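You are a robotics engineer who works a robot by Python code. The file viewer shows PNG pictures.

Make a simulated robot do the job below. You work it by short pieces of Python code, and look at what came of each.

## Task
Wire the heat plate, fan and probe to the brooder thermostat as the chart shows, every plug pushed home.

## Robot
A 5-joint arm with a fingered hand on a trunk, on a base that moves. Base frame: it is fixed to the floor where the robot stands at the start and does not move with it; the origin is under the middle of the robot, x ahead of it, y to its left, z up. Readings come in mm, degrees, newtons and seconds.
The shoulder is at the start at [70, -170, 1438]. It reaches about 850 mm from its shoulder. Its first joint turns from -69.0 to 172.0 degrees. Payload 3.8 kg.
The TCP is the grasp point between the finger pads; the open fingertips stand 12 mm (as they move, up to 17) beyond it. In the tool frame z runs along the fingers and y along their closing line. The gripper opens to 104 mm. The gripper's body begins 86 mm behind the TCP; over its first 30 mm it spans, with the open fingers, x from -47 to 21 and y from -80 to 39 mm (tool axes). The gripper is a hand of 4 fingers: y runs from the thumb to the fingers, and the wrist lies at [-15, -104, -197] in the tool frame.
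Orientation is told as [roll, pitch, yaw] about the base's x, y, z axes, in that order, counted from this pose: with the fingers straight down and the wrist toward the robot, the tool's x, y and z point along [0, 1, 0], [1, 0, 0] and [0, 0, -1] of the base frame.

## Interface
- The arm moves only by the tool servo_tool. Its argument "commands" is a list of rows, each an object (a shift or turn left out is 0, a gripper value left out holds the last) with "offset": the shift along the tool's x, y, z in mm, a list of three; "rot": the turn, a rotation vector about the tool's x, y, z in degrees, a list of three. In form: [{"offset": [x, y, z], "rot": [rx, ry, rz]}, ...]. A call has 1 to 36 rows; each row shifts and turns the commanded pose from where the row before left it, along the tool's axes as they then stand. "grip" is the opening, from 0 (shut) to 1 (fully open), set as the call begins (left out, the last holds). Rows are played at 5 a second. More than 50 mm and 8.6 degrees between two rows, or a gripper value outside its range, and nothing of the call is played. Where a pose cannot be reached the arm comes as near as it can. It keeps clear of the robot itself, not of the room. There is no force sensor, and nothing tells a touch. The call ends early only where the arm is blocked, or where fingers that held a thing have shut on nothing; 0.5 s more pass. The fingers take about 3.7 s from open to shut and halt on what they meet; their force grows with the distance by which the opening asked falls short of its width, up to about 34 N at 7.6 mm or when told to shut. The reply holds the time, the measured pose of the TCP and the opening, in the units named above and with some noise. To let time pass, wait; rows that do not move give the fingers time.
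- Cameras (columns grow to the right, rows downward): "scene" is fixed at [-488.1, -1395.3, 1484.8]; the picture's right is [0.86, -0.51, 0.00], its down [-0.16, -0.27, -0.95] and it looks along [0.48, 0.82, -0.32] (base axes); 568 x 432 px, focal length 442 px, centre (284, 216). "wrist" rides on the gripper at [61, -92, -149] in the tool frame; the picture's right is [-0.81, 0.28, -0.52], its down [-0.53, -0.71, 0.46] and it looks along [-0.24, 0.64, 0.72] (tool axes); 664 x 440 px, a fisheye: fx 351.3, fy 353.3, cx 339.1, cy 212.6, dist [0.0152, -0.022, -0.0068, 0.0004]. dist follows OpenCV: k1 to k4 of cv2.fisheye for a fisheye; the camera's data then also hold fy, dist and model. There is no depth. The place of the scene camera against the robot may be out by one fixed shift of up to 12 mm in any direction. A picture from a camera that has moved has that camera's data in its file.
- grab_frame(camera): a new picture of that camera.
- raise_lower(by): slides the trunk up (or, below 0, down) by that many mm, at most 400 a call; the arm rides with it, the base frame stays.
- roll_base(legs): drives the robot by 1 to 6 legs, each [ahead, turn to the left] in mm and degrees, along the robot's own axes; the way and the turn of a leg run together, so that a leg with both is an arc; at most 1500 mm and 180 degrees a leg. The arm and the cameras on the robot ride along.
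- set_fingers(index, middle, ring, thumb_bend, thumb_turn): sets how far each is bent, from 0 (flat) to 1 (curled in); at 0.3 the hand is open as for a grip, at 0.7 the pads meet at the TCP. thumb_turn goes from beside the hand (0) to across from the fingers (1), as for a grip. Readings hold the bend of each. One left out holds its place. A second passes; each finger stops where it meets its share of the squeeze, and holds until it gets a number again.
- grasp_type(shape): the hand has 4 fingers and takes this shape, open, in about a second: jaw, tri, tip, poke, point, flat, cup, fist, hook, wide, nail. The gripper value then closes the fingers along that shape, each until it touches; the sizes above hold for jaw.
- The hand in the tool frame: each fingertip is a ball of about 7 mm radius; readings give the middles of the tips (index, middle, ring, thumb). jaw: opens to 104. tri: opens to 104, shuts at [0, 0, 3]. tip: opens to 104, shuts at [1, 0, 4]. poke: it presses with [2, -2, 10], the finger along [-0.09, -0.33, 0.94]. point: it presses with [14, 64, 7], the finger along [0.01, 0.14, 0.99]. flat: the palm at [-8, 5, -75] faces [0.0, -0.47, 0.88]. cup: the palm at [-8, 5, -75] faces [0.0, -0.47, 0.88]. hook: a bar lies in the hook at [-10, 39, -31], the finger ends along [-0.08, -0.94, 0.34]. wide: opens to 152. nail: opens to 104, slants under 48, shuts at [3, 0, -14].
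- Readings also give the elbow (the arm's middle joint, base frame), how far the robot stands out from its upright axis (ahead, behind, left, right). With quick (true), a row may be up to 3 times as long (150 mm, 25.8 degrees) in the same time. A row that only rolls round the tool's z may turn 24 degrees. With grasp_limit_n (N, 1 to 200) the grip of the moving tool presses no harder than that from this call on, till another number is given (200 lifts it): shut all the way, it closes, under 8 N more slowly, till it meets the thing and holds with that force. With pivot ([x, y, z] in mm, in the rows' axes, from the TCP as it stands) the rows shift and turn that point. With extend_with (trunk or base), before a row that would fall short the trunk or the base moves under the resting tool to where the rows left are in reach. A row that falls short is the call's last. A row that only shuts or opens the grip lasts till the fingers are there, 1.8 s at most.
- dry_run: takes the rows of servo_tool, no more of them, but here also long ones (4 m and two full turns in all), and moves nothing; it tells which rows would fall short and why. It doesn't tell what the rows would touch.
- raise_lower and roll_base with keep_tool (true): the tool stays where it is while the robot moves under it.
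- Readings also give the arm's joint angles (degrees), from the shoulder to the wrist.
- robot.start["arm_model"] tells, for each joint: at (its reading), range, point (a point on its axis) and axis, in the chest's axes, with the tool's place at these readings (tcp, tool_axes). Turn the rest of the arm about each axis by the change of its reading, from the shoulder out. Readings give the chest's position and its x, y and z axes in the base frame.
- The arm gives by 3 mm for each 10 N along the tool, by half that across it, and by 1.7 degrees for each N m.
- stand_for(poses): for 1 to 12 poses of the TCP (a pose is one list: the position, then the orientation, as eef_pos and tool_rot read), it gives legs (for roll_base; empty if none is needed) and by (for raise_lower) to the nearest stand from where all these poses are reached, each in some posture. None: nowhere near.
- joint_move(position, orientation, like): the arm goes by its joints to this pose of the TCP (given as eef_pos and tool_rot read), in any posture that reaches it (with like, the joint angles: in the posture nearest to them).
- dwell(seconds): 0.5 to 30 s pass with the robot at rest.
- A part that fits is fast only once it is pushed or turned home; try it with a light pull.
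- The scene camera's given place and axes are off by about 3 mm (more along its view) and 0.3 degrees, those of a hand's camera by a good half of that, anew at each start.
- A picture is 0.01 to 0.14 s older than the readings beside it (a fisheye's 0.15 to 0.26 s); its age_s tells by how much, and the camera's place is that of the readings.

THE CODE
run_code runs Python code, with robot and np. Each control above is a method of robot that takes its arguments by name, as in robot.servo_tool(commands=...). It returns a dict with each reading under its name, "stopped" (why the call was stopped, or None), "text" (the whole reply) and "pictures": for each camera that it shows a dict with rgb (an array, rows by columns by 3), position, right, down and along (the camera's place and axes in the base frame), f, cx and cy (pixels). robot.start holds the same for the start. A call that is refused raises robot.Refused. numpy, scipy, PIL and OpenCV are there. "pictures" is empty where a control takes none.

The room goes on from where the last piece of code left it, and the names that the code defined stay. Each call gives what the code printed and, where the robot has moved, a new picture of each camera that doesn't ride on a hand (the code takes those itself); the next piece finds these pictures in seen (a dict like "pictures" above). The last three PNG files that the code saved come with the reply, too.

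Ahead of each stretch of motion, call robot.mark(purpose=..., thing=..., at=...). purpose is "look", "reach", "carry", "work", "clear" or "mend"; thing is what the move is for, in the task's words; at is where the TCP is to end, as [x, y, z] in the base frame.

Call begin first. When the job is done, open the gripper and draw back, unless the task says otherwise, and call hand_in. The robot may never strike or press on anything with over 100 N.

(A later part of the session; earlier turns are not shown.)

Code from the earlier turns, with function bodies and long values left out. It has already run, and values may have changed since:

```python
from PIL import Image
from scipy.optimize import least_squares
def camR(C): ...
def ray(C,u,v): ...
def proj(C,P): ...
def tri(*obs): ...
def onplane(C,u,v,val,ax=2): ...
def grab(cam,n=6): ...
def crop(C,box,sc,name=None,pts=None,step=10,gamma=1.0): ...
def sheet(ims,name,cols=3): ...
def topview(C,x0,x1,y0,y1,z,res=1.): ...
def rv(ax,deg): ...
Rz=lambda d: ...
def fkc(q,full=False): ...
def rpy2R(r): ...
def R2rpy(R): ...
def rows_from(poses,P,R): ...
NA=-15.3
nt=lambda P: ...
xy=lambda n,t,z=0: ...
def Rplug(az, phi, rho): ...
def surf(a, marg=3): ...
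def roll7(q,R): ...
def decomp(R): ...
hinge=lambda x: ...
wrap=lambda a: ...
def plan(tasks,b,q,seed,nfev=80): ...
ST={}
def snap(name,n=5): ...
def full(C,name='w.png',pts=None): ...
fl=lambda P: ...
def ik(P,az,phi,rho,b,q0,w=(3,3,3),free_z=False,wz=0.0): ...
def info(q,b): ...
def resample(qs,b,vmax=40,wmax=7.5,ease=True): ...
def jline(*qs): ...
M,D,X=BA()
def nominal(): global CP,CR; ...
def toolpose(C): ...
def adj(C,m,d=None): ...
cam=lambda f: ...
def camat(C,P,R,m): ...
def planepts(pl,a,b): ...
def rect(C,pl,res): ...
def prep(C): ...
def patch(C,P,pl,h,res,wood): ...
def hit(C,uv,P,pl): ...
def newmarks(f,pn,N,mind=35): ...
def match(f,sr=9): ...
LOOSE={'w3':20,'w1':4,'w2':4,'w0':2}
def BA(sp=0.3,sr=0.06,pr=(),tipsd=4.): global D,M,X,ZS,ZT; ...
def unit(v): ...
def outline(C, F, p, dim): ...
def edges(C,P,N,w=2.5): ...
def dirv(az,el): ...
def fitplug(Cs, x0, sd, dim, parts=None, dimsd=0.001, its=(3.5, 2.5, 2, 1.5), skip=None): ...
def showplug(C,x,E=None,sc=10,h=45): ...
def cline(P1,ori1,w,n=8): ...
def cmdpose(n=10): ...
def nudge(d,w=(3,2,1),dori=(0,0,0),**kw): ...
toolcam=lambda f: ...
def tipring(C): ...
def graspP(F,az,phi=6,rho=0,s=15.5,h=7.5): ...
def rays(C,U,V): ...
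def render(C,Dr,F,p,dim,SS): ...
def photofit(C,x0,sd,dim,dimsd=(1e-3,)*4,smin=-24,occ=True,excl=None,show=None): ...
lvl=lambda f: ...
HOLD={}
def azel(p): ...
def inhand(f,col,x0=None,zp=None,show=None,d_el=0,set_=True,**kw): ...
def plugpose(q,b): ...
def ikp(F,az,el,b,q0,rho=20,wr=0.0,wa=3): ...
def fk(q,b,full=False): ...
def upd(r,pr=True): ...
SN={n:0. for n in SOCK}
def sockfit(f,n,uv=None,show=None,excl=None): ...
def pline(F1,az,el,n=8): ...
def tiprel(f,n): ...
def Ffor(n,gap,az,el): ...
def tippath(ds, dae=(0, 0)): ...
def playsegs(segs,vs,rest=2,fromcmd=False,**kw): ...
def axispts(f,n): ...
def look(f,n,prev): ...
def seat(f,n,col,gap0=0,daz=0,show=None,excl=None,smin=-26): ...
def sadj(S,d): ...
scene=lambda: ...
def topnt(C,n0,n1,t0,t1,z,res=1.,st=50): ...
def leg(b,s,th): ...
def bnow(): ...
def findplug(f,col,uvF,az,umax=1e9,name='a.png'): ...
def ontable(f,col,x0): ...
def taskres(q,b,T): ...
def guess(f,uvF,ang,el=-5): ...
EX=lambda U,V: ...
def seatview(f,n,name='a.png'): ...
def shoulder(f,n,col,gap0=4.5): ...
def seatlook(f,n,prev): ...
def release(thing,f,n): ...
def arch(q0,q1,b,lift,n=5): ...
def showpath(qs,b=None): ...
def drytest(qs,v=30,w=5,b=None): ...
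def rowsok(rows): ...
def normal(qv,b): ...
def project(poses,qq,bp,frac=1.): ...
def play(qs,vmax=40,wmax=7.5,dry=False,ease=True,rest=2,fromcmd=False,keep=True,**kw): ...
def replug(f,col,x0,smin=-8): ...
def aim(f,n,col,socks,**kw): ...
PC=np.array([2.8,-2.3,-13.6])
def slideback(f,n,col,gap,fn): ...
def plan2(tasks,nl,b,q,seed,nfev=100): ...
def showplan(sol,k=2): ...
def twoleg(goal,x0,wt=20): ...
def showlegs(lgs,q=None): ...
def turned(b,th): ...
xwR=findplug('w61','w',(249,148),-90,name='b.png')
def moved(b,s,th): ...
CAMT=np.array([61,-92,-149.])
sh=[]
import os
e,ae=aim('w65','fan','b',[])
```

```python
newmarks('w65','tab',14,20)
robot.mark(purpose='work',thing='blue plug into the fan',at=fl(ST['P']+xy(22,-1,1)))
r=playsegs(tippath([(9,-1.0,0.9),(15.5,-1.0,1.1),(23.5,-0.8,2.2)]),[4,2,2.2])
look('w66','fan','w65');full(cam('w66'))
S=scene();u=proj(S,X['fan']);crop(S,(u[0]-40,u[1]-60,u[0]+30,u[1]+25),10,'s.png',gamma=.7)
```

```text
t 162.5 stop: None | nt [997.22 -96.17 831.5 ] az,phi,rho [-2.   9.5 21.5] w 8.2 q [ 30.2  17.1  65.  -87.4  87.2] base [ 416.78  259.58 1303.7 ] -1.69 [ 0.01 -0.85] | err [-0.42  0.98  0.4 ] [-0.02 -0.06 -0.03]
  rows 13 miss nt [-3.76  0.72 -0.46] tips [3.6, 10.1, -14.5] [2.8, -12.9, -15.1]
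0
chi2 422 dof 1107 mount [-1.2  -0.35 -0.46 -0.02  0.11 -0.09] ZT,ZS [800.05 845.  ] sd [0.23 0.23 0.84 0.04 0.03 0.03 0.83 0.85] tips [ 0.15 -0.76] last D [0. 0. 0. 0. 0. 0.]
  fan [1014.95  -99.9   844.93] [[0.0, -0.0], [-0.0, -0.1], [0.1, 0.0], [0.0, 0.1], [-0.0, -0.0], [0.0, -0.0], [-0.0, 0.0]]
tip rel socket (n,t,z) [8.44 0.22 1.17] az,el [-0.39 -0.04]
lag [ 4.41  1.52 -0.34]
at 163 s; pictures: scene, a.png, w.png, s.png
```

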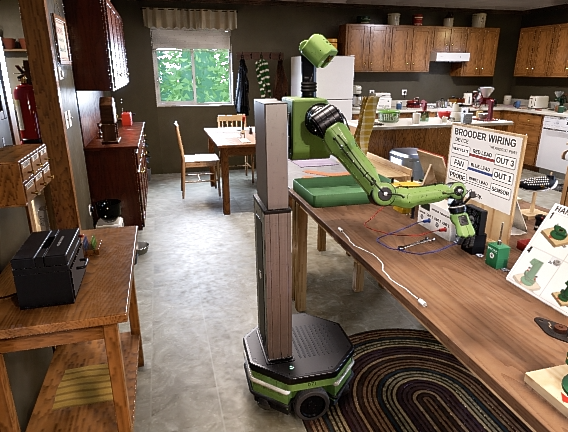

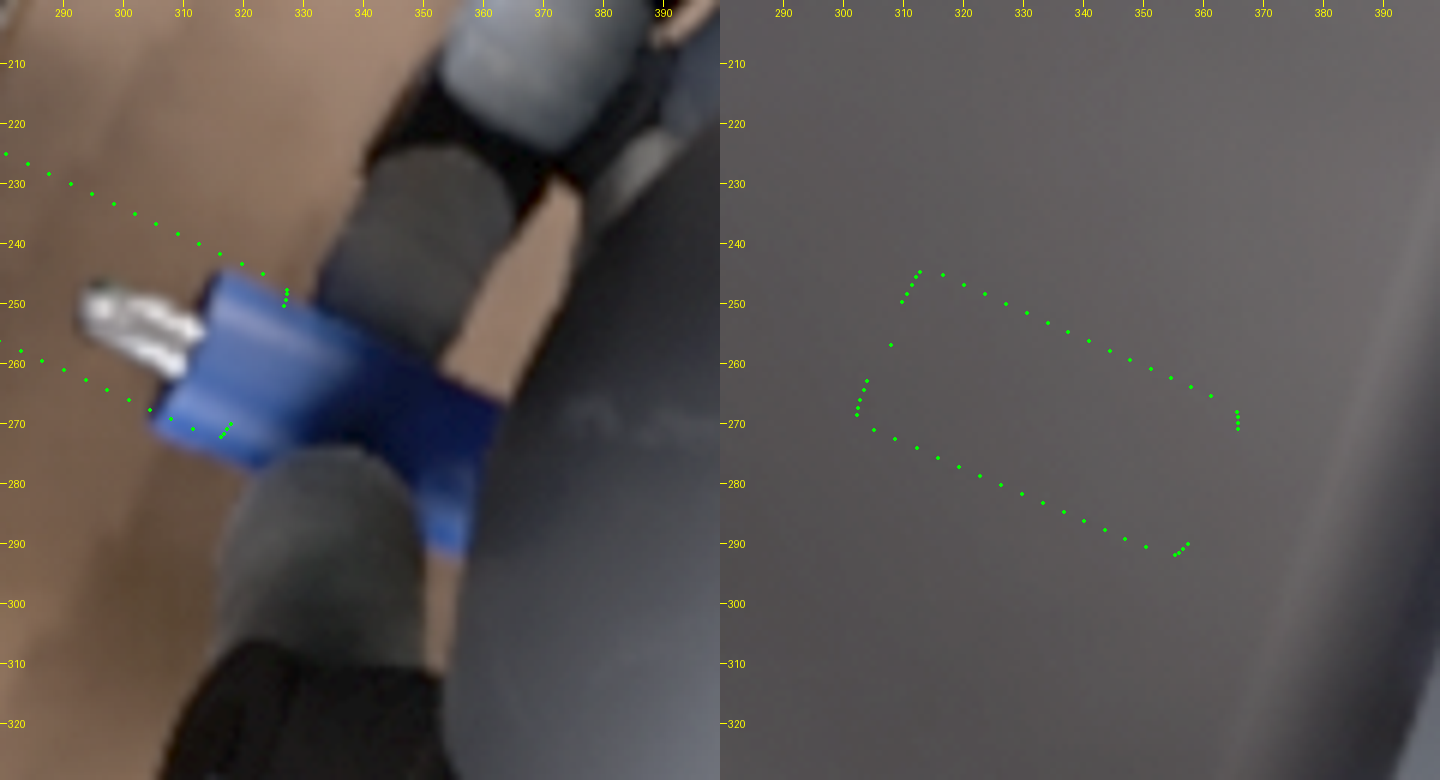

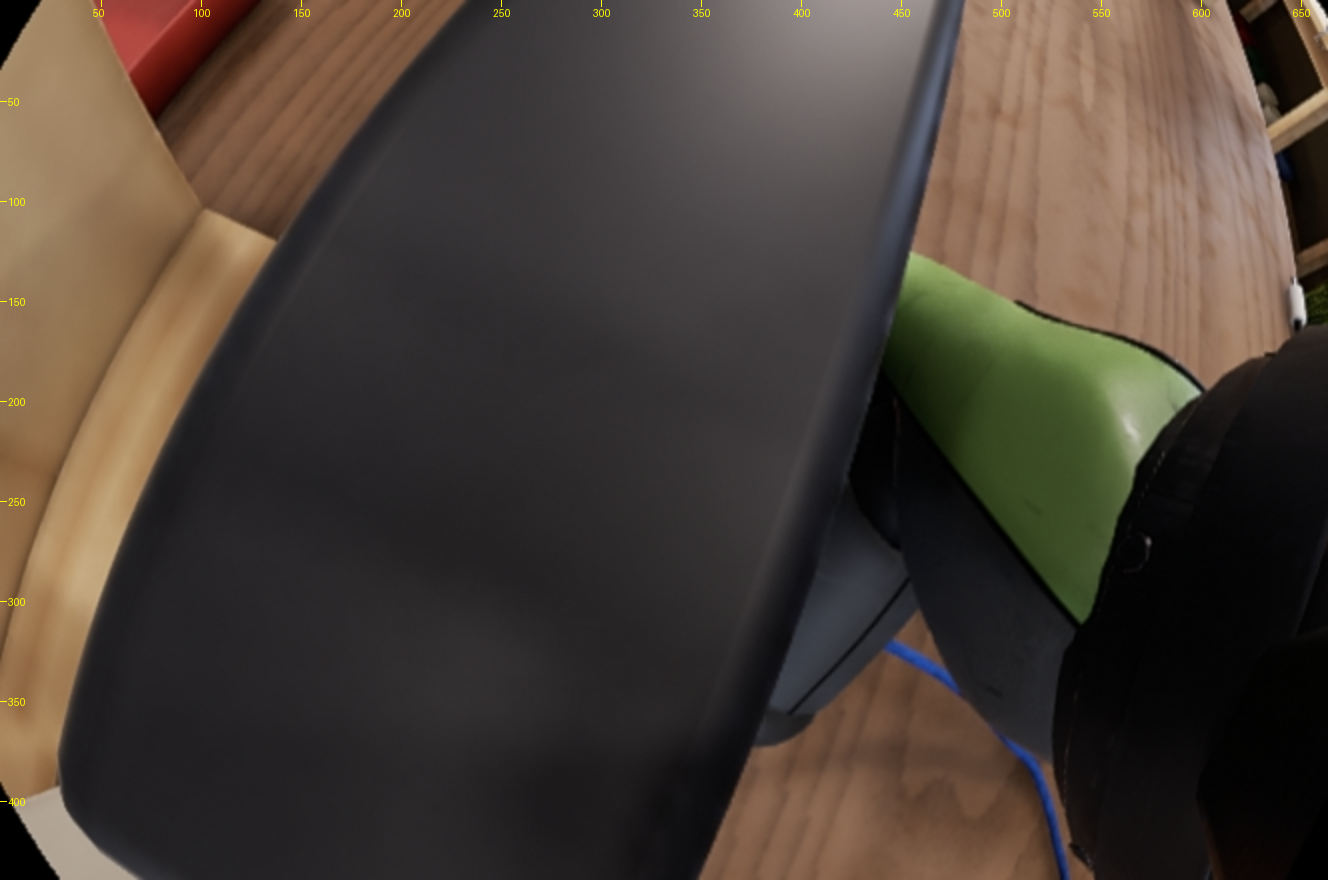

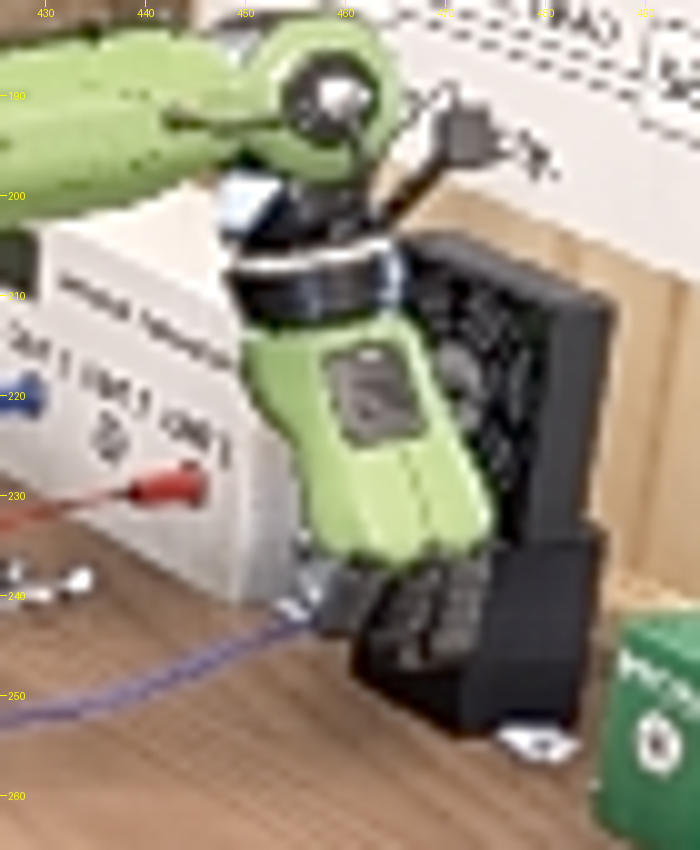

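```python
def pivotpath(dphi,d=(0,0,0),daz=0,n=4):
    b=ST['b'];P0,R0=fk(ST['q'],b);Q0=P0+R0@PC;o=np.array(decomp(R0));qs=[ST['q']]
    for s in np.linspace(0,1,n+1)[1:]:
        def res(x):
            P,R=fk(x,b);a,f,_=decomp(R);return np.r_[(P+R@PC-Q0-xy(*d)*s)*10,(a-o[0]-daz*s)*3,(f-o[1]-dphi*s)*3]
        qs.append(least_squares(res,qs[-1]).x)
    return qs
qs=pivotpath(4.5,(-0.5,-0.5,-0.5));P,R=fk(qs[-1],ST['b']);print('cam',nt(P+R@CAMT),info(qs[-1],ST['b']))
robot.mark(purpose='look',thing='blue plug in the fan',at=fl(P))
r=playsegs([qs],[0.9])
look('w67','fan','w65')
```

```text
cam [1022.13  -68.47 1012.6 ] q [ 27.07  17.36  69.19 -84.92  90.6 ] nt [997.8  -96.86 830.97] ori [-2.   13.93 20.87] elbow [ 656.  -17. 1033.]
t 163.4 stop: None | nt [999.32 -97.77 831.5 ] az,phi,rho [-2.  13.7 20.9] w 8.1 q [ 27.2  17.4  69.  -84.9  90.5] base [ 417.26  259.71 1303.7 ] -1.66 [ 0.   -0.83] | err [0.05 0.16 0.9 ] [0.11 0.11 0.02]
  rows 4 miss nt [ 1.51 -0.91  0.53] tips [3.6, 10.1, -14.5] [2.8, -12.9, -15.1]
4
chi2 425 dof 1115 mount [-1.2  -0.41 -0.49 -0.01  0.12 -0.09] ZT,ZS [800.09 845.06] sd [0.23 0.23 0.83 0.04 0.03 0.03 0.82 0.84] tips [ 0.13 -0.8 ] last D [ 0.07  0.21 -0.15  0.02 -0.01 -0.01]
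  fan [1014.95  -99.92  845.  ] [[0.0, -0.0], [-0.0, -0.1], [0.1, 0.0], [0.0, 0.1], [-0.0, -0.0], [0.0, -0.0], [-0.0, 0.0]]
tip rel socket (n,t,z) [ 8.48 -1.36  2.22] az,el [-1.92  3.96]
lag [ 3.72  2.03 -0.35]
at 163 s; pictures: scene, a.png
```

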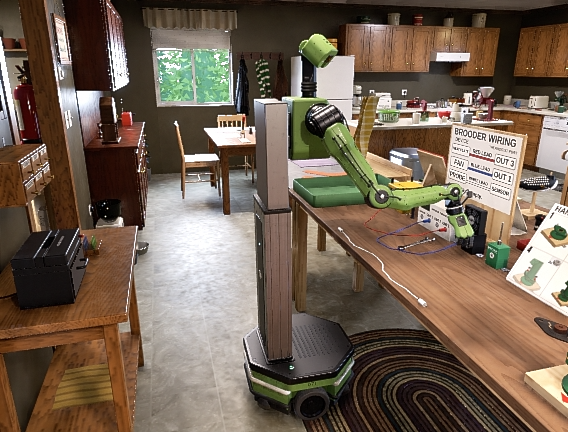

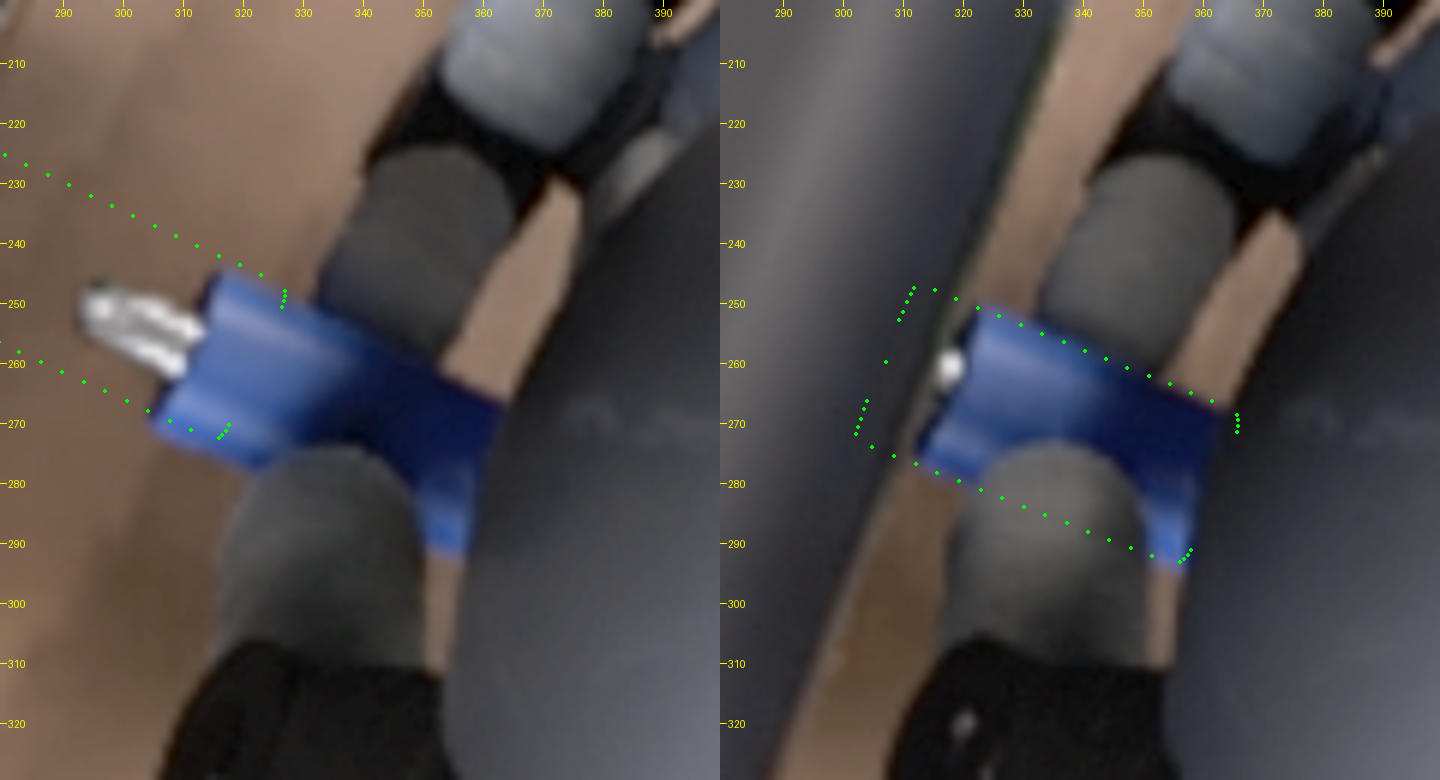

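```python
robot.mark(purpose='work',thing='blue plug into the fan',at=fl(ST['P']+xy(-20,0,0)))
LAG0=np.array([1.5,1.3,0.])
slideback('w67','fan','b',5.4,'w68')
```

```text
shift [-24.46  -0.15   0.2 ]
t 164.5 stop: None | nt [997.8  -97.15 831.5 ] az,phi,rho [-1.9 13.7 20.8] w 23.5 q [ 27.   17.4  69.6 -85.2  90.5] base [ 417.11  259.87 1305.1 ] -1.67 [ 0.01 -0.8 ] | err [-0.54  0.01 -1.5 ] [0.06 0.18 0.05]
  rows 3 miss nt [ 0.48  0.73 -0.1 ] tips [2.1, 19.6, -14.2] [1.8, -19.9, -14.6]
t 165.7 stop: None | nt [977.02 -97.75 830.8 ] az,phi,rho [-1.8 14.3 19.6] w 23.9 q [ 22.3  18.3  76.5 -87.1  91.6] base [ 417.28  260.02 1305.1 ] -1.68 [ 0.   -0.79] | err [ 0.62  0.24 -1.46] [ 0.07 -0.01 -0.02]
  rows 5 miss nt [ 1.69 -0.24 -0.75] tips [2.1, 19.6, -14.2] [1.8, -20.1, -15.1]
4
chi2 426 dof 1123 mount [-1.21 -0.41 -0.53 -0.01  0.12 -0.09] ZT,ZS [800.12 845.1 ] sd [0.23 0.23 0.82 0.04 0.03 0.03 0.82 0.84] tips [ 0.09 -0.79] last D [-0.16  0.08  0.14 -0.02  0.01 -0.04]
pinch rel [-38.32  -0.76   0.47]
at 166 s; pictures: scene, a.png
```

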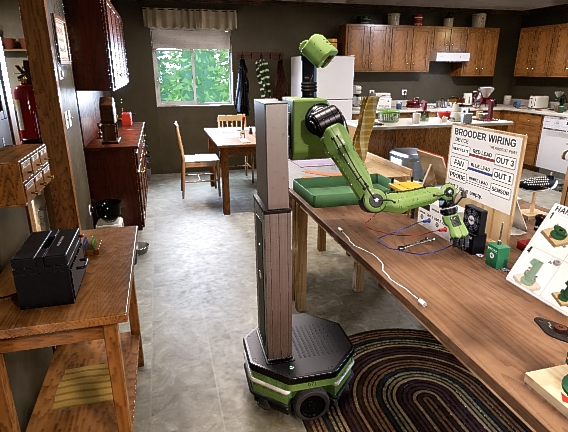

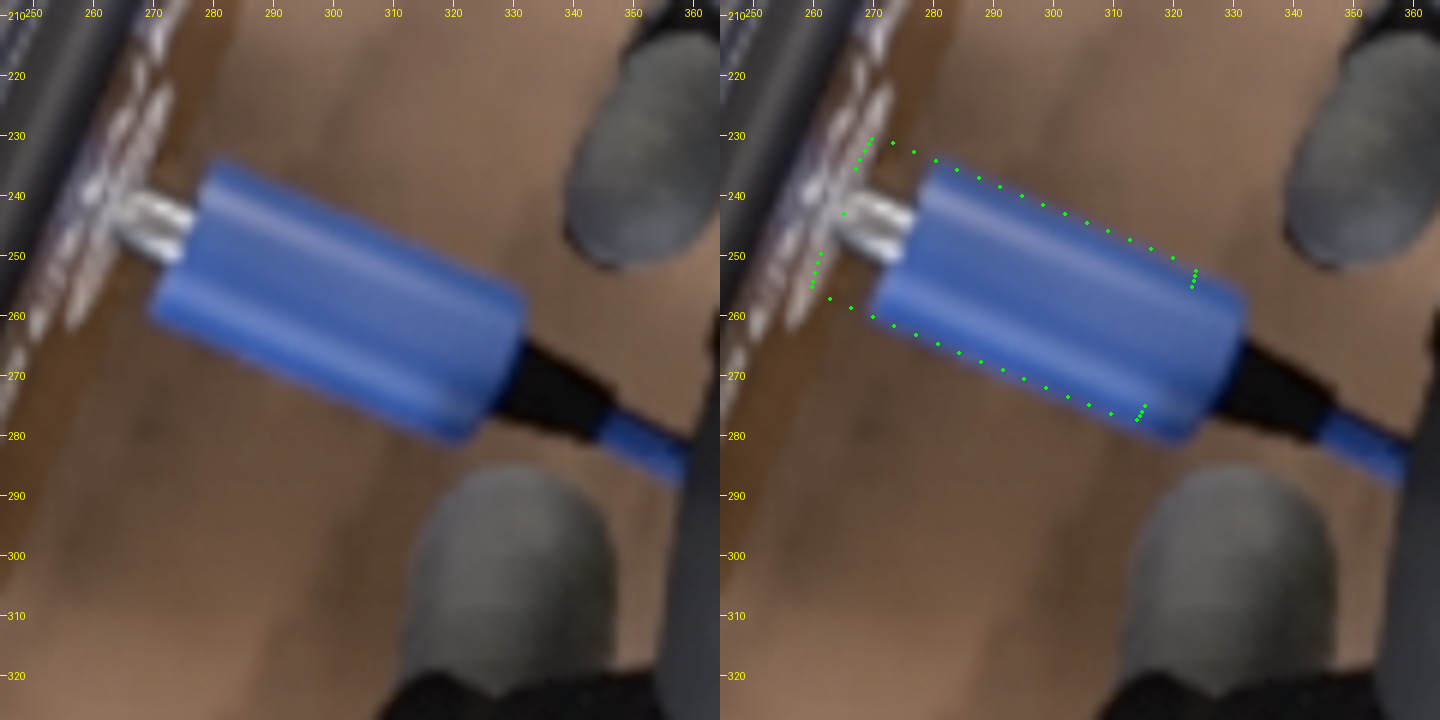

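```python
robot.mark(purpose='work',thing='blue plug into the fan',at=fl(ST['P']+xy(5,0,0)))
r=upd(robot.servo_tool(commands=[{'offset':[0,0,0]}],grip=0,grasp_limit_n=13));print(r['fingertips'])
r=playsegs(tippath([(15.5,-0.5,4.6)]),[2.5])
lag=seatlook('w69','fan','w68')
```

```text
t 167.4 stop: None | nt [976.86 -97.18 831.3 ] az,phi,rho [-1.8 14.3 19.6] w 3.0 q [ 22.3  18.2  76.6 -87.1  91.6] base [ 416.7   259.87 1305.  ] -1.68 [ 0.01 -0.82] | err [ 0.24 -0.15 -1.39] [ 0.02  0.14 -0.08]
[[4.2, 5.2, -13.3], [-8.2, -3.0, -53.1], [-24.9, -7.0, -60.9], [1.7, -11.2, -15.8]]
t 169.3 stop: None | nt [981.92 -98.59 834.8 ] az,phi,rho [-2.3 13.6 20.3] w 1.6 q [ 24.5  17.9  73.3 -87.   91.2] base [ 412.47  260.16 1304.3 ] -1.72 [ 0.03 -0.99] | err [ 1.06 -0.96  2.05] [ 0.05 -0.02  0.1 ]
  rows 9 miss nt [-10.45  -1.08  -1.13] tips [3.8, 5.8, -13.2] [0.7, -11.1, -16.2]
4
chi2 427 dof 1131 mount [-1.18 -0.38 -0.42 -0.02  0.12 -0.09] ZT,ZS [800.01 844.98] sd [0.23 0.23 0.82 0.03 0.03 0.03 0.81 0.83] tips [ 0.22 -0.81] last D [ 0.17 -0.19  0.1  -0.02  0.    0.03]
lag [12.72  1.62  2.08] pinch rel [-33.72  -1.37   2.42]
at 169 s; pictures: scene, a.png
```

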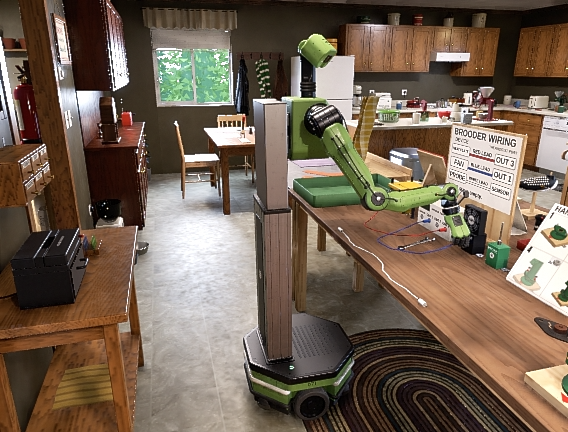

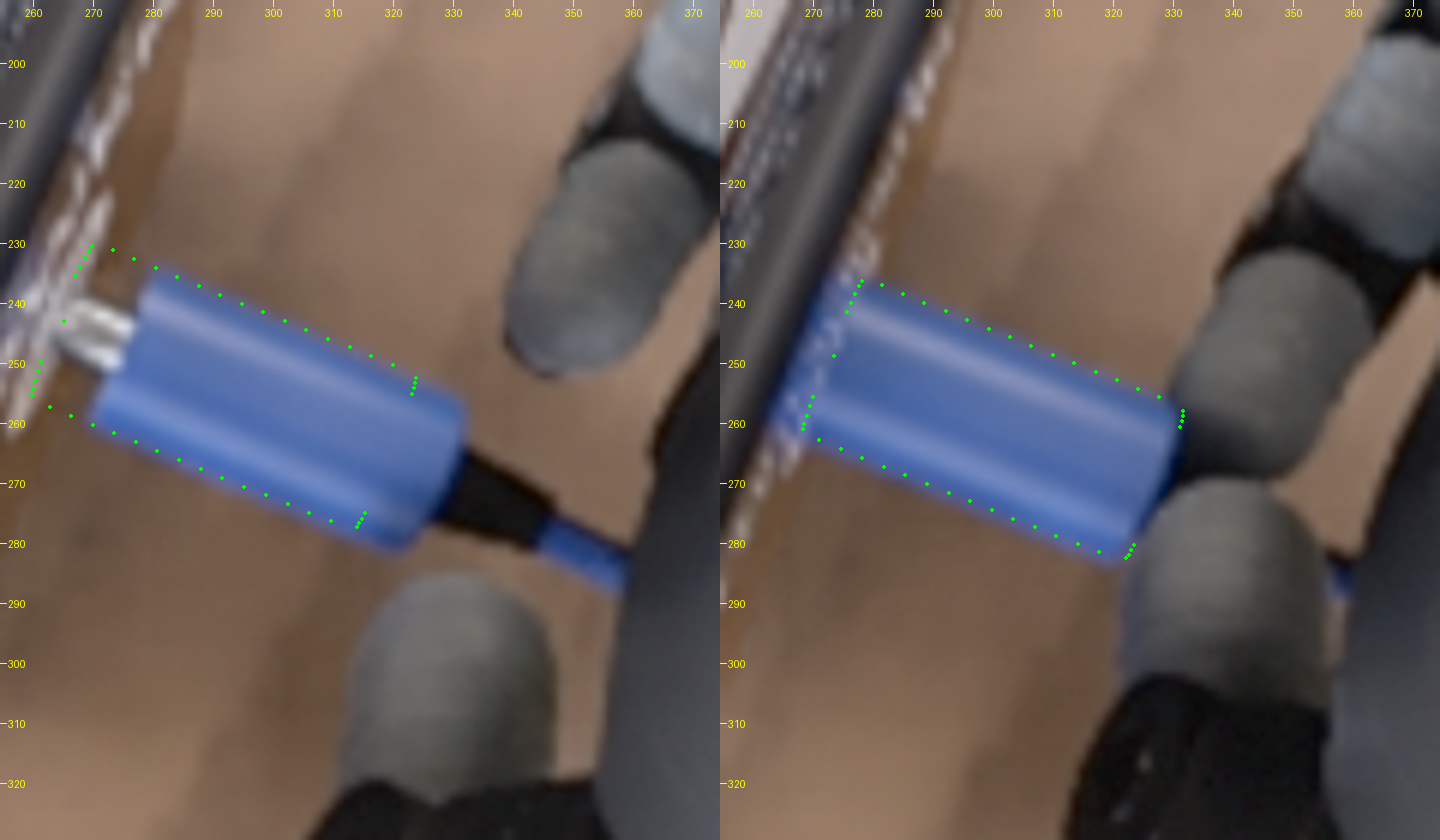

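```python
robot.mark(purpose='work',thing='light pull on the blue plug in the fan',at=fl(ST['P']+xy(-2,0,-1)))
r=playsegs(tippath([(-lag[0]-2.8,0.7,-lag[2]-1.8)]),[4])
lag=seatlook('w70','fan','w69')
```

```text
t 171.0 stop: None | nt [978.15 -96.93 831.6 ] az,phi,rho [-1.9 14.3 19.8] w 0.1 q [ 22.6  18.2  76.2 -87.1  91.8] base [ 417.94  259.48 1304.9 ] -1.65 [ 0.   -0.75] | err [-0.31  0.98 -0.69] [0.11 0.02 0.08]
  rows 7 miss nt [11.75  1.12  0.7 ] tips [4.4, 5.9, -13.2] [3.4, -10.7, -14.6]
4
chi2 434 dof 1139 mount [-1.13 -0.38 -0.25 -0.02  0.12 -0.09] ZT,ZS [799.83 844.79] sd [0.23 0.23 0.81 0.03 0.03 0.03 0.81 0.82] tips [ 0.44 -0.87] last D [ 0.55 -0.14  0.02 -0.01 -0.01  0.05]
lag [-0.3   1.43 -0.18] pinch rel [-36.63  -0.21   0.74]
at 171 s; pictures: scene, a.png
```

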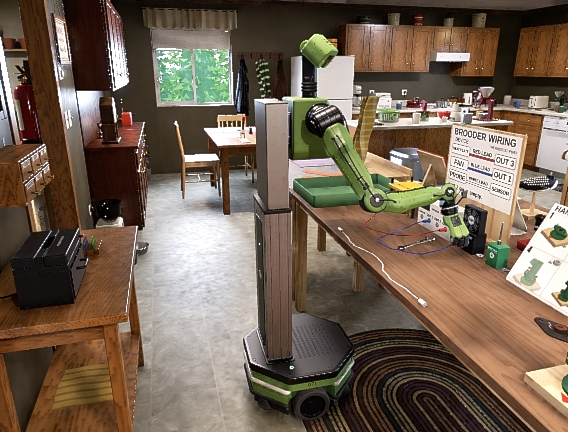

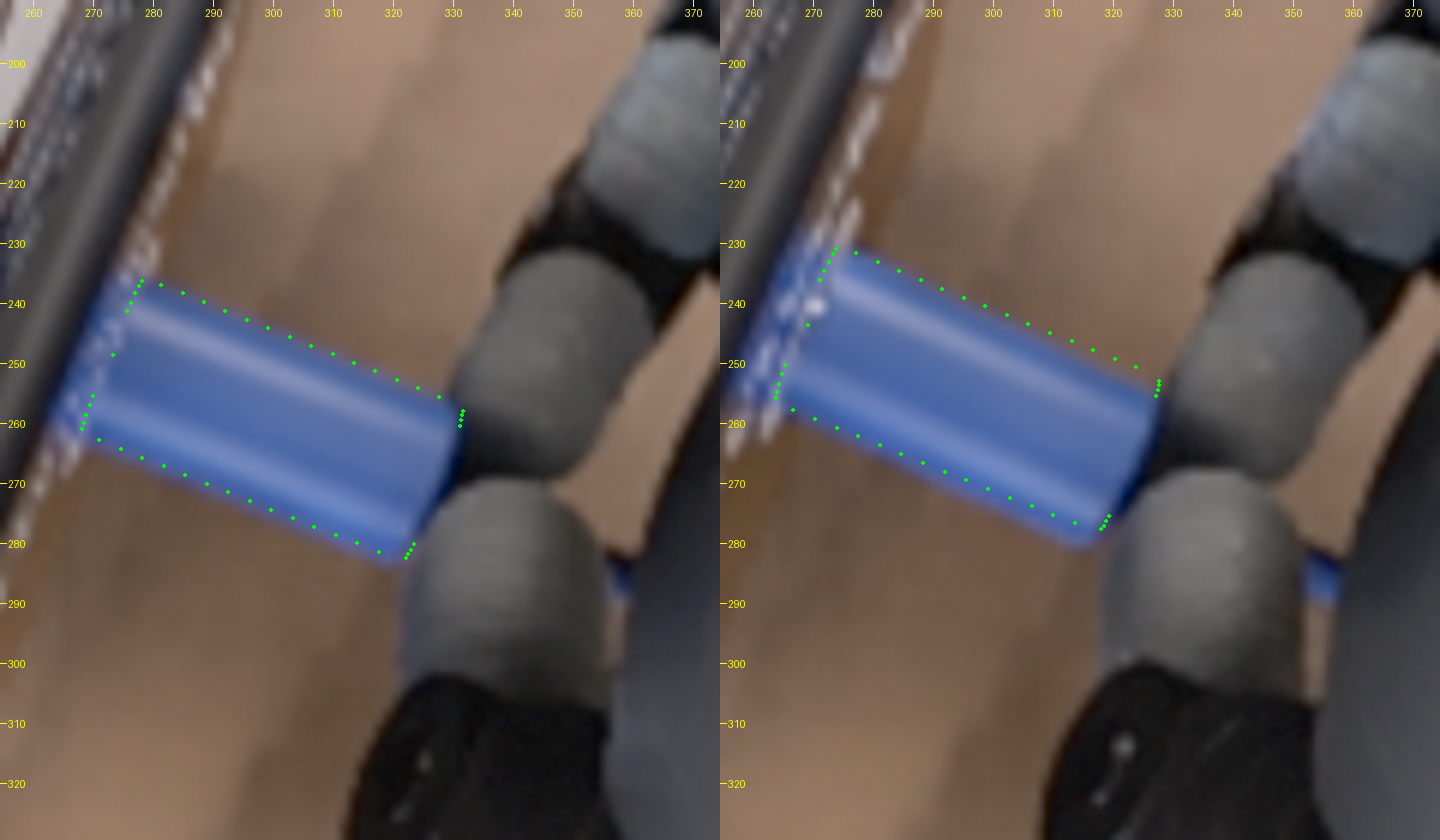

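```python
release('blue plug in the fan','w71','fan');full(cam('w71'))
```

```text
t 172.0 stop: None | nt [977.06 -97.12 830.5 ] az,phi,rho [-2.1 14.2 19.8] w 26.1 q [ 22.4  18.2  76.3 -87.2  91.8] base [ 418.57  259.86 1304.4 ] -1.69 [ 0.   -0.79] | err [-0.45  0.7  -0.4 ] [ 0.09 -0.04 -0.04]
t 173.9 stop: None | nt [942.25 -91.92 877.4 ] az,phi,rho [-2.  14.  17.3] w 25.7 q [ 17.3  20.2  92.9 -98.7  92.6] base [ 418.59  259.76 1304.5 ] -1.67 [ 0.01 -0.79] | err [-1.1  -0.25  0.91] [-0.05  0.19 -0.02]
  rows 9 miss nt [ 0.21 -2.27  1.98] tips [2.0, 20.8, -12.8] [2.9, -20.9, -14.6]
9
chi2 443 dof 1157 mount [-1.14 -0.34 -0.27 -0.02  0.12 -0.09] ZT,ZS [799.91 844.89] sd [0.22 0.22 0.79 0.03 0.03 0.03 0.79 0.8 ] tips [ 0.36 -0.79] last D [-0.17  0.08 -0.42  0.04 -0.02 -0.01]
at 174 s; pictures: scene, a.png, w.png
```

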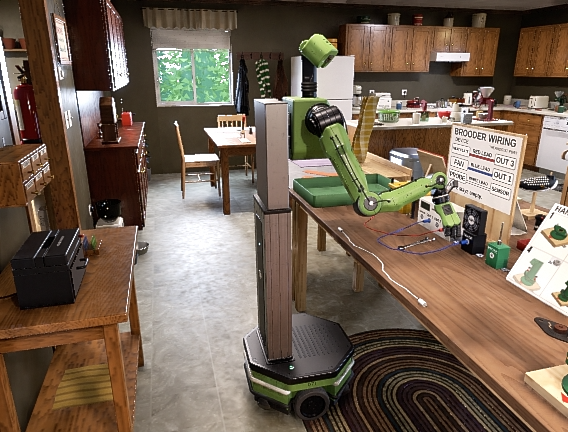

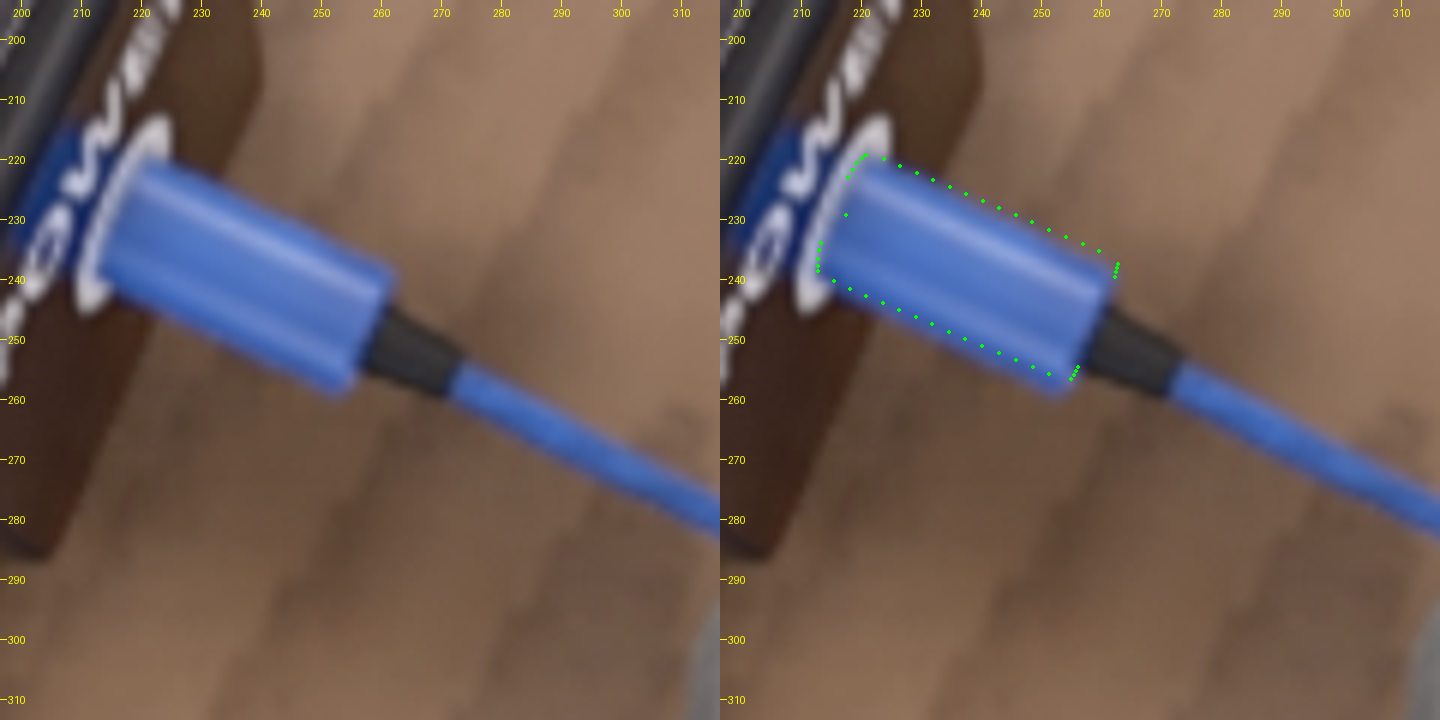

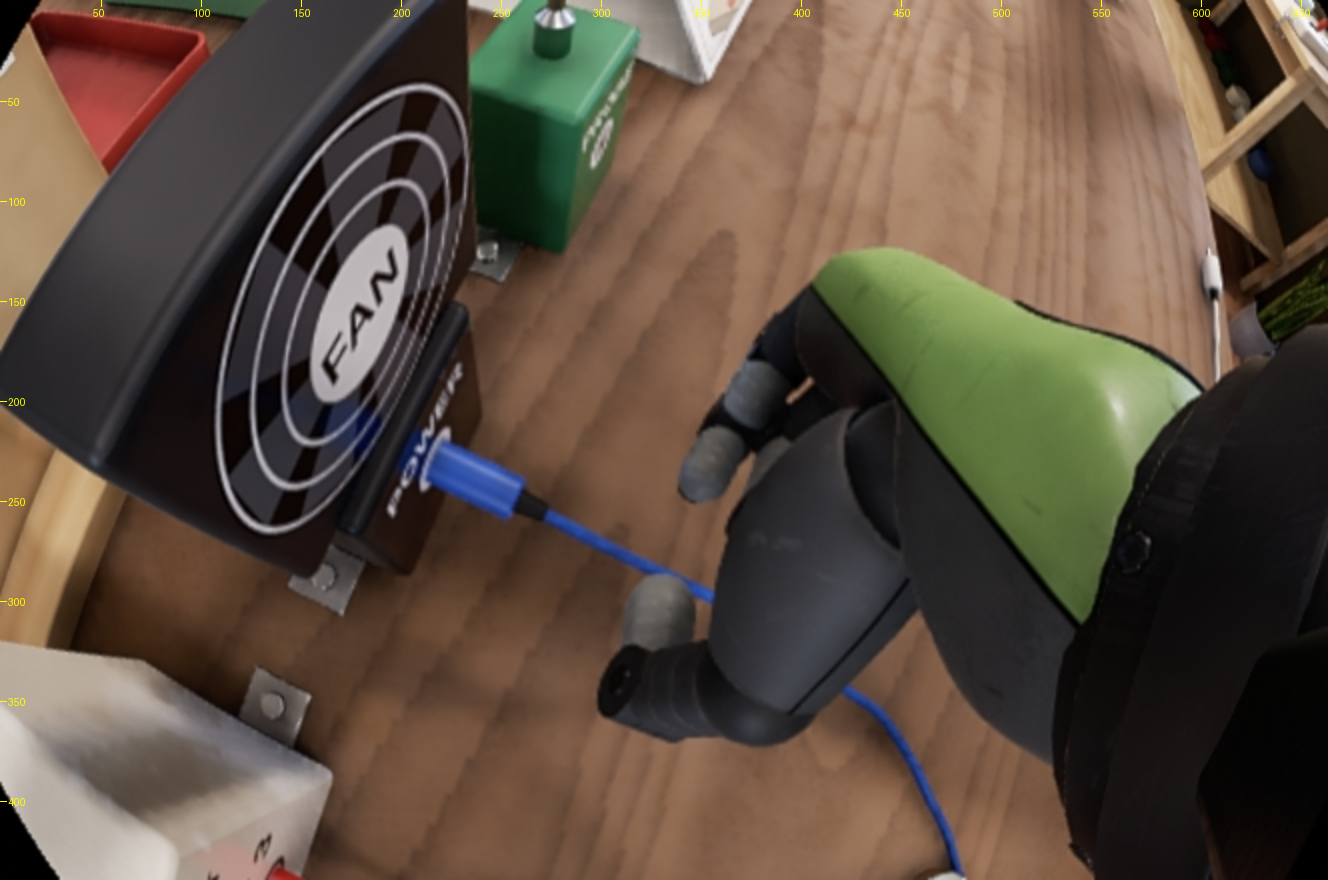

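```python
Fw=xwR[:3].copy();azw=-90.
for s,th in ((0,-13),(0,-14),(0,-15),(0,-16),(0,-17)):
    bb=moved(ST['b'],s,th);Pg=graspP(Fw,NA+azw,12,0,15);x=ik(Pg,azw,12,0,bb,[30,38,48,-105,140],(3,3,3),True);bb[3]=x[5];print(s,th,info(x[:5],bb),round(x[5]))
H0=dict(HOLD);HOLD['col']='w'
for s,th in ((0,-15),(0,-12),(0,-9),(0,-6),(0,-3)):
  for z in (1220,1250,1280,1310):
    bb=moved(ST['b'],s,th);bb[3]=z
    q=ikp(Ffor('probe',-10,0,0),0,0,bb,[38,20,60,-85,70]);print(s,th,z,info(q,bb),azel(plugpose(q,bb)[1])-[NA,0])
```

```text
0 -13 q [ 30.15  38.58  38.46 -98.34 140.47] nt [ 623.79 -422.18  792.71] ori [-90.  12.  -0.] elbow [ 546. -164. 1065.] 1276
0 -14 q [  29.7    38.74   43.51 -102.5   139.7 ] nt [ 623.79 -422.18  792.71] ori [-90.  12.   0.] elbow [ 536. -166. 1046.] 1258
0 -15 q [  29.56   39.18   49.07 -107.41  138.59] nt [ 623.79 -422.18  792.71] ori [-90.  12.  -0.] elbow [ 527. -169. 1023.] 1234
0 -16 q [  29.95   39.95   54.98 -113.    137.02] nt [ 623.79 -422.18  792.71] ori [-89.99  11.98   0.12] elbow [ 518. -174.  996.] 1203
0 -17 q [  30.55   39.29   55.73 -113.    136.58] nt [ 623.78 -422.18  792.71] ori [-89.9   11.78   1.27] elbow [ 515. -173.  994.] 1201
0 -15 1220 q [ 61.38  14.    24.13 -75.24  68.16] nt [ 995.56 -235.84  831.  ] ori [-1.67  9.38 26.19] elbow [ 705.  -84. 1094.] [0. 0.]
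0 -15 1250 q [ 62.99  13.78  14.14 -65.1   68.33] nt [ 995.95 -235.94  830.5 ] ori [-0.76 11.33 25.81] elbow [ 709.  -84. 1132.] [0.06 1.74]
0 -15 1280 q [ 59.82  13.45  13.52 -57.69  69.26] nt [ 996.66 -236.46  829.58] ori [ 0.82 14.76 23.8 ] elbow [ 703.  -80. 1145.] [0.32 4.85]
0 -15 1310 q [ 56.29  13.11  12.82 -48.59  70.28] nt [ 997.69 -237.17  828.47] ori [ 2.9  19.32 21.15] elbow [ 696.  -76. 1156.] [0.96 9.12]
0 -12 1220 q [ 54.15  16.91  37.73 -80.8   69.86] nt [ 995.56 -236.61  830.79] ori [-1.62  9.48 23.04] elbow [ 697.  -81. 1059.] [-0.  0.]
0 -12 1250 q [ 56.3   16.53  27.46 -72.96  69.78] nt [ 995.56 -236.41  830.84] ori [-1.63  9.46 23.85] elbow [ 704.  -80. 1099.] [-0. -0.]
0 -12 1280 q [ 59.48  16.25  14.27 -61.24  69.69] nt [ 995.96 -236.41  830.36] ori [-0.71 11.44 23.94] elbow [ 713.  -81. 1145.] [0.12 1.81]
0 -12 1310 q [ 56.13  15.83  13.45 -52.66  70.91] nt [ 996.86 -237.04  829.26] ori [ 1.24 15.69 21.61] elbow [ 706.  -76. 1158.] [0.58 5.73]
0 -9 1220 q [ 49.14  19.96  46.03 -83.6   71.59] nt [ 995.56 -237.34  830.64] ori [-1.59  9.57 20.06] elbow [ 692.  -80. 1038.] [ 0. -0.]
0 -9 1250 q [ 49.72  19.43  39.02 -77.4   71.83] nt [ 995.56 -237.19  830.67] ori [-1.6   9.56 20.66] elbow [ 696.  -77. 1070.] [0. 0.]
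0 -9 1280 q [ 52.81  18.93  27.08 -68.87  71.52] nt [ 995.56 -236.91  830.73] ori [-1.61  9.52 21.81] elbow [ 706.  -76. 1114.] [ 0. -0.]
0 -9 1310 q [ 55.75  18.56  14.13 -56.33  71.49] nt [ 996.13 -236.99  830.05] ori [-0.33 12.28 21.7 ] elbow [ 715.  -76. 1158.] [0.26 2.56]
0 -6 1220 q [ 44.71  23.09  52.52 -85.44  73.54] nt [ 995.56 -238.1   830.52] ori [-1.56  9.66 16.99] elbow [ 688.  -80. 1023.] [-0. -0.]
0 -6 1250 q [ 44.75  22.43  46.62 -79.82  73.96] nt [ 995.56 -237.95  830.54] ori [-1.57  9.64 17.6 ] elbow [ 690.  -77. 1052.] [ 0. -0.]
0 -6 1280 q [ 46.1   21.77  38.3  -73.11  74.02] nt [ 995.56 -237.72  830.58] ori [-1.58  9.62 18.52] elbow [ 696.  -74. 1087.] [0. 0.]
0 -6 1310 q [ 51.45  21.18  22.09 -62.61  73.06] nt [ 995.56 -237.27  830.65] ori [-1.59  9.56 20.35] elbow [ 714.  -73. 1141.] [-0.  0.]
0 -3 1220 q [ 40.48  26.3   57.94 -86.71  75.78] nt [ 995.56 -238.9   830.45] ori [-1.54  9.75 13.82] elbow [ 684.  -82. 1012.] [ 0. -0.]
0 -3 1250 q [ 40.25  25.52  52.6  -81.41  76.32] nt [ 995.56 -238.72  830.46] ori [-1.54  9.73 14.51] elbow [ 684.  -78. 1040.] [ 0. -0.]
0 -3 1280 q [ 41.01  24.71  45.55 -75.37  76.56] nt [ 995.56 -238.49  830.48] ori [-1.55  9.71 15.43] elbow [ 689.  -74. 1071.] [ 0. -0.]
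0 -3 1310 q [ 43.48  23.91  35.3  -67.84  76.27] nt [ 995.56 -238.17  830.52] ori [-1.56  9.67 16.74] elbow [ 699.  -71. 1110.] [-0. -0.]
at 174 s; pictures: none, as the robot has not moved
```

```python
Pg=graspP(Fw,NA+azw,12,0,15)
robot.mark(purpose='reach',thing='white lead, right plug',at=fl(Pg))
r=upd(robot.roll_base(legs=[[0,-14.2]]))
def gik(F,az,b,q0,q4=-103,phi=12):
    def res(x):
        bb=np.array(b,float);bb[3]=x[5];P,R=fk(x[:5],bb);a,f,ro=decomp(R)
        return np.r_[(P-graspP(F,NA+az,f,ro,15))*10,wrap(a-az)*3,(f-phi)*2,ro,(x[3]-q4)*.15]
    x=least_squares(res,np.r_[q0,b[3]]).x;bb=np.array(b,float);bb[3]=x[5];print(info(x[:5],bb),round(x[5]));return x
x=gik(Fw,azw,ST['b'],[30,38,45,-103,140])
qs=jline(ST['q'],x[:5]);showpath(qs);zmin=min(fk(q,ST['b'])[0][2] for q in qs);print(zmin)
if zmin<825: qs=arch(ST['q'],x[:5],ST['b'],0);showpath(qs)
assert fk(x[:5],ST['b'])[0][2]>822
r=play(qs,fromcmd=True,grip=0.23)
if r:
    snap('w72');LOOSE['w72']=2;print(match('w72'));BA();full(cam('w72'));xw2=replug('w72','w',xwR);print('to go',nt(graspP(xw2[:3],xw2[3],*decomp(ST['R'])[1:],15)-cam('w72')['Pt']))
```

```text
t 175.5 stop: None | nt [ 837.55 -208.69  877.9 ] az,phi,rho [-17.   14.2  17.6] w 25.7 q [ 17.5  20.1  92.6 -98.8  93. ] base [ 417.47  265.37 1305.  ] -16.37 [ 0.02 -0.83] | err [ 0.24 -1.52  0.96] [-0.04 -0.01  0.09]
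q [  29.58   38.81   46.57 -104.99  139.15] nt [ 623.84 -422.18  792.71] ori [-90.    11.99   0.19] elbow [ 530. -167. 1034.] 1247
   q [ 17.5  20.1  92.6 -98.8  93. ] nt [ 837.55 -208.69  877.9 ] ori [-17.1   14.17  17.63] elbow [ 528.  -66. 1014.]
   q [ 19.36  22.98  85.52 -99.75 100.1 ] nt [ 817.42 -247.14  863.5 ] ori [-28.28  11.1   16.52] elbow [ 530.  -84. 1024.]
   q [  21.53   26.34   77.26 -100.86  108.38] nt [ 787.49 -291.45  851.5 ] ori [-41.41   8.61  14.01] elbow [ 532. -103. 1037.]
   q [  23.38   29.21   70.17 -101.82  115.48] nt [ 756.53 -327.68  845.45] ori [-52.63   7.61  11.13] elbow [ 533. -119. 1049.]
   q [  25.55   32.57   61.91 -102.93  123.77] nt [ 714.71 -366.34  843.27] ori [-65.66   7.82   7.31] elbow [ 533. -137. 1064.]
   q [  27.41   35.45   54.83 -103.88  130.87] nt [ 674.61 -395.11  845.4 ] ori [-76.84   9.17   3.93] elbow [ 533. -151. 1077.]
   q [  29.58   38.81   46.57 -104.99  139.15] nt [ 623.84 -422.18  852.16] ori [-90.    11.99   0.19] elbow [ 530. -167. 1094.]
843.2641071285839
t 178.2 stop: None | nt [ 615.24 -410.19  852.8 ] az,phi,rho [-90.2  12.4  -1.8] w 24.5 q [  26.3   38.8   51.9 -108.9  140.4] base [ 416.47  264.47 1304.6 ] -16.39 [ 0.01 -0.8 ] | err [ 1.93  0.09 -0.75] [ 0.13 -0.07 -0.  ]
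  rows 13 miss nt [-8.59 11.99  0.64] []
7
chi2 450 dof 1171 mount [-1.14 -0.32 -0.23 -0.01  0.13 -0.09] ZT,ZS [799.91 844.88] sd [0.22 0.22 0.79 0.03 0.03 0.03 0.79 0.8 ] tips [ 0.37 -0.77] last D [-0.99 -0.6   0.26 -0.02  0.02 -0.01]
plug [ 622.97 -436.97  806.99] -89.68323349938622 tool at [ 614.57 -411.44  852.86] F in tool [15.01 -9.97 50.02]
to go [  7.86 -11.2  -60.14]
at 178 s; pictures: scene, w.png, a.png
```

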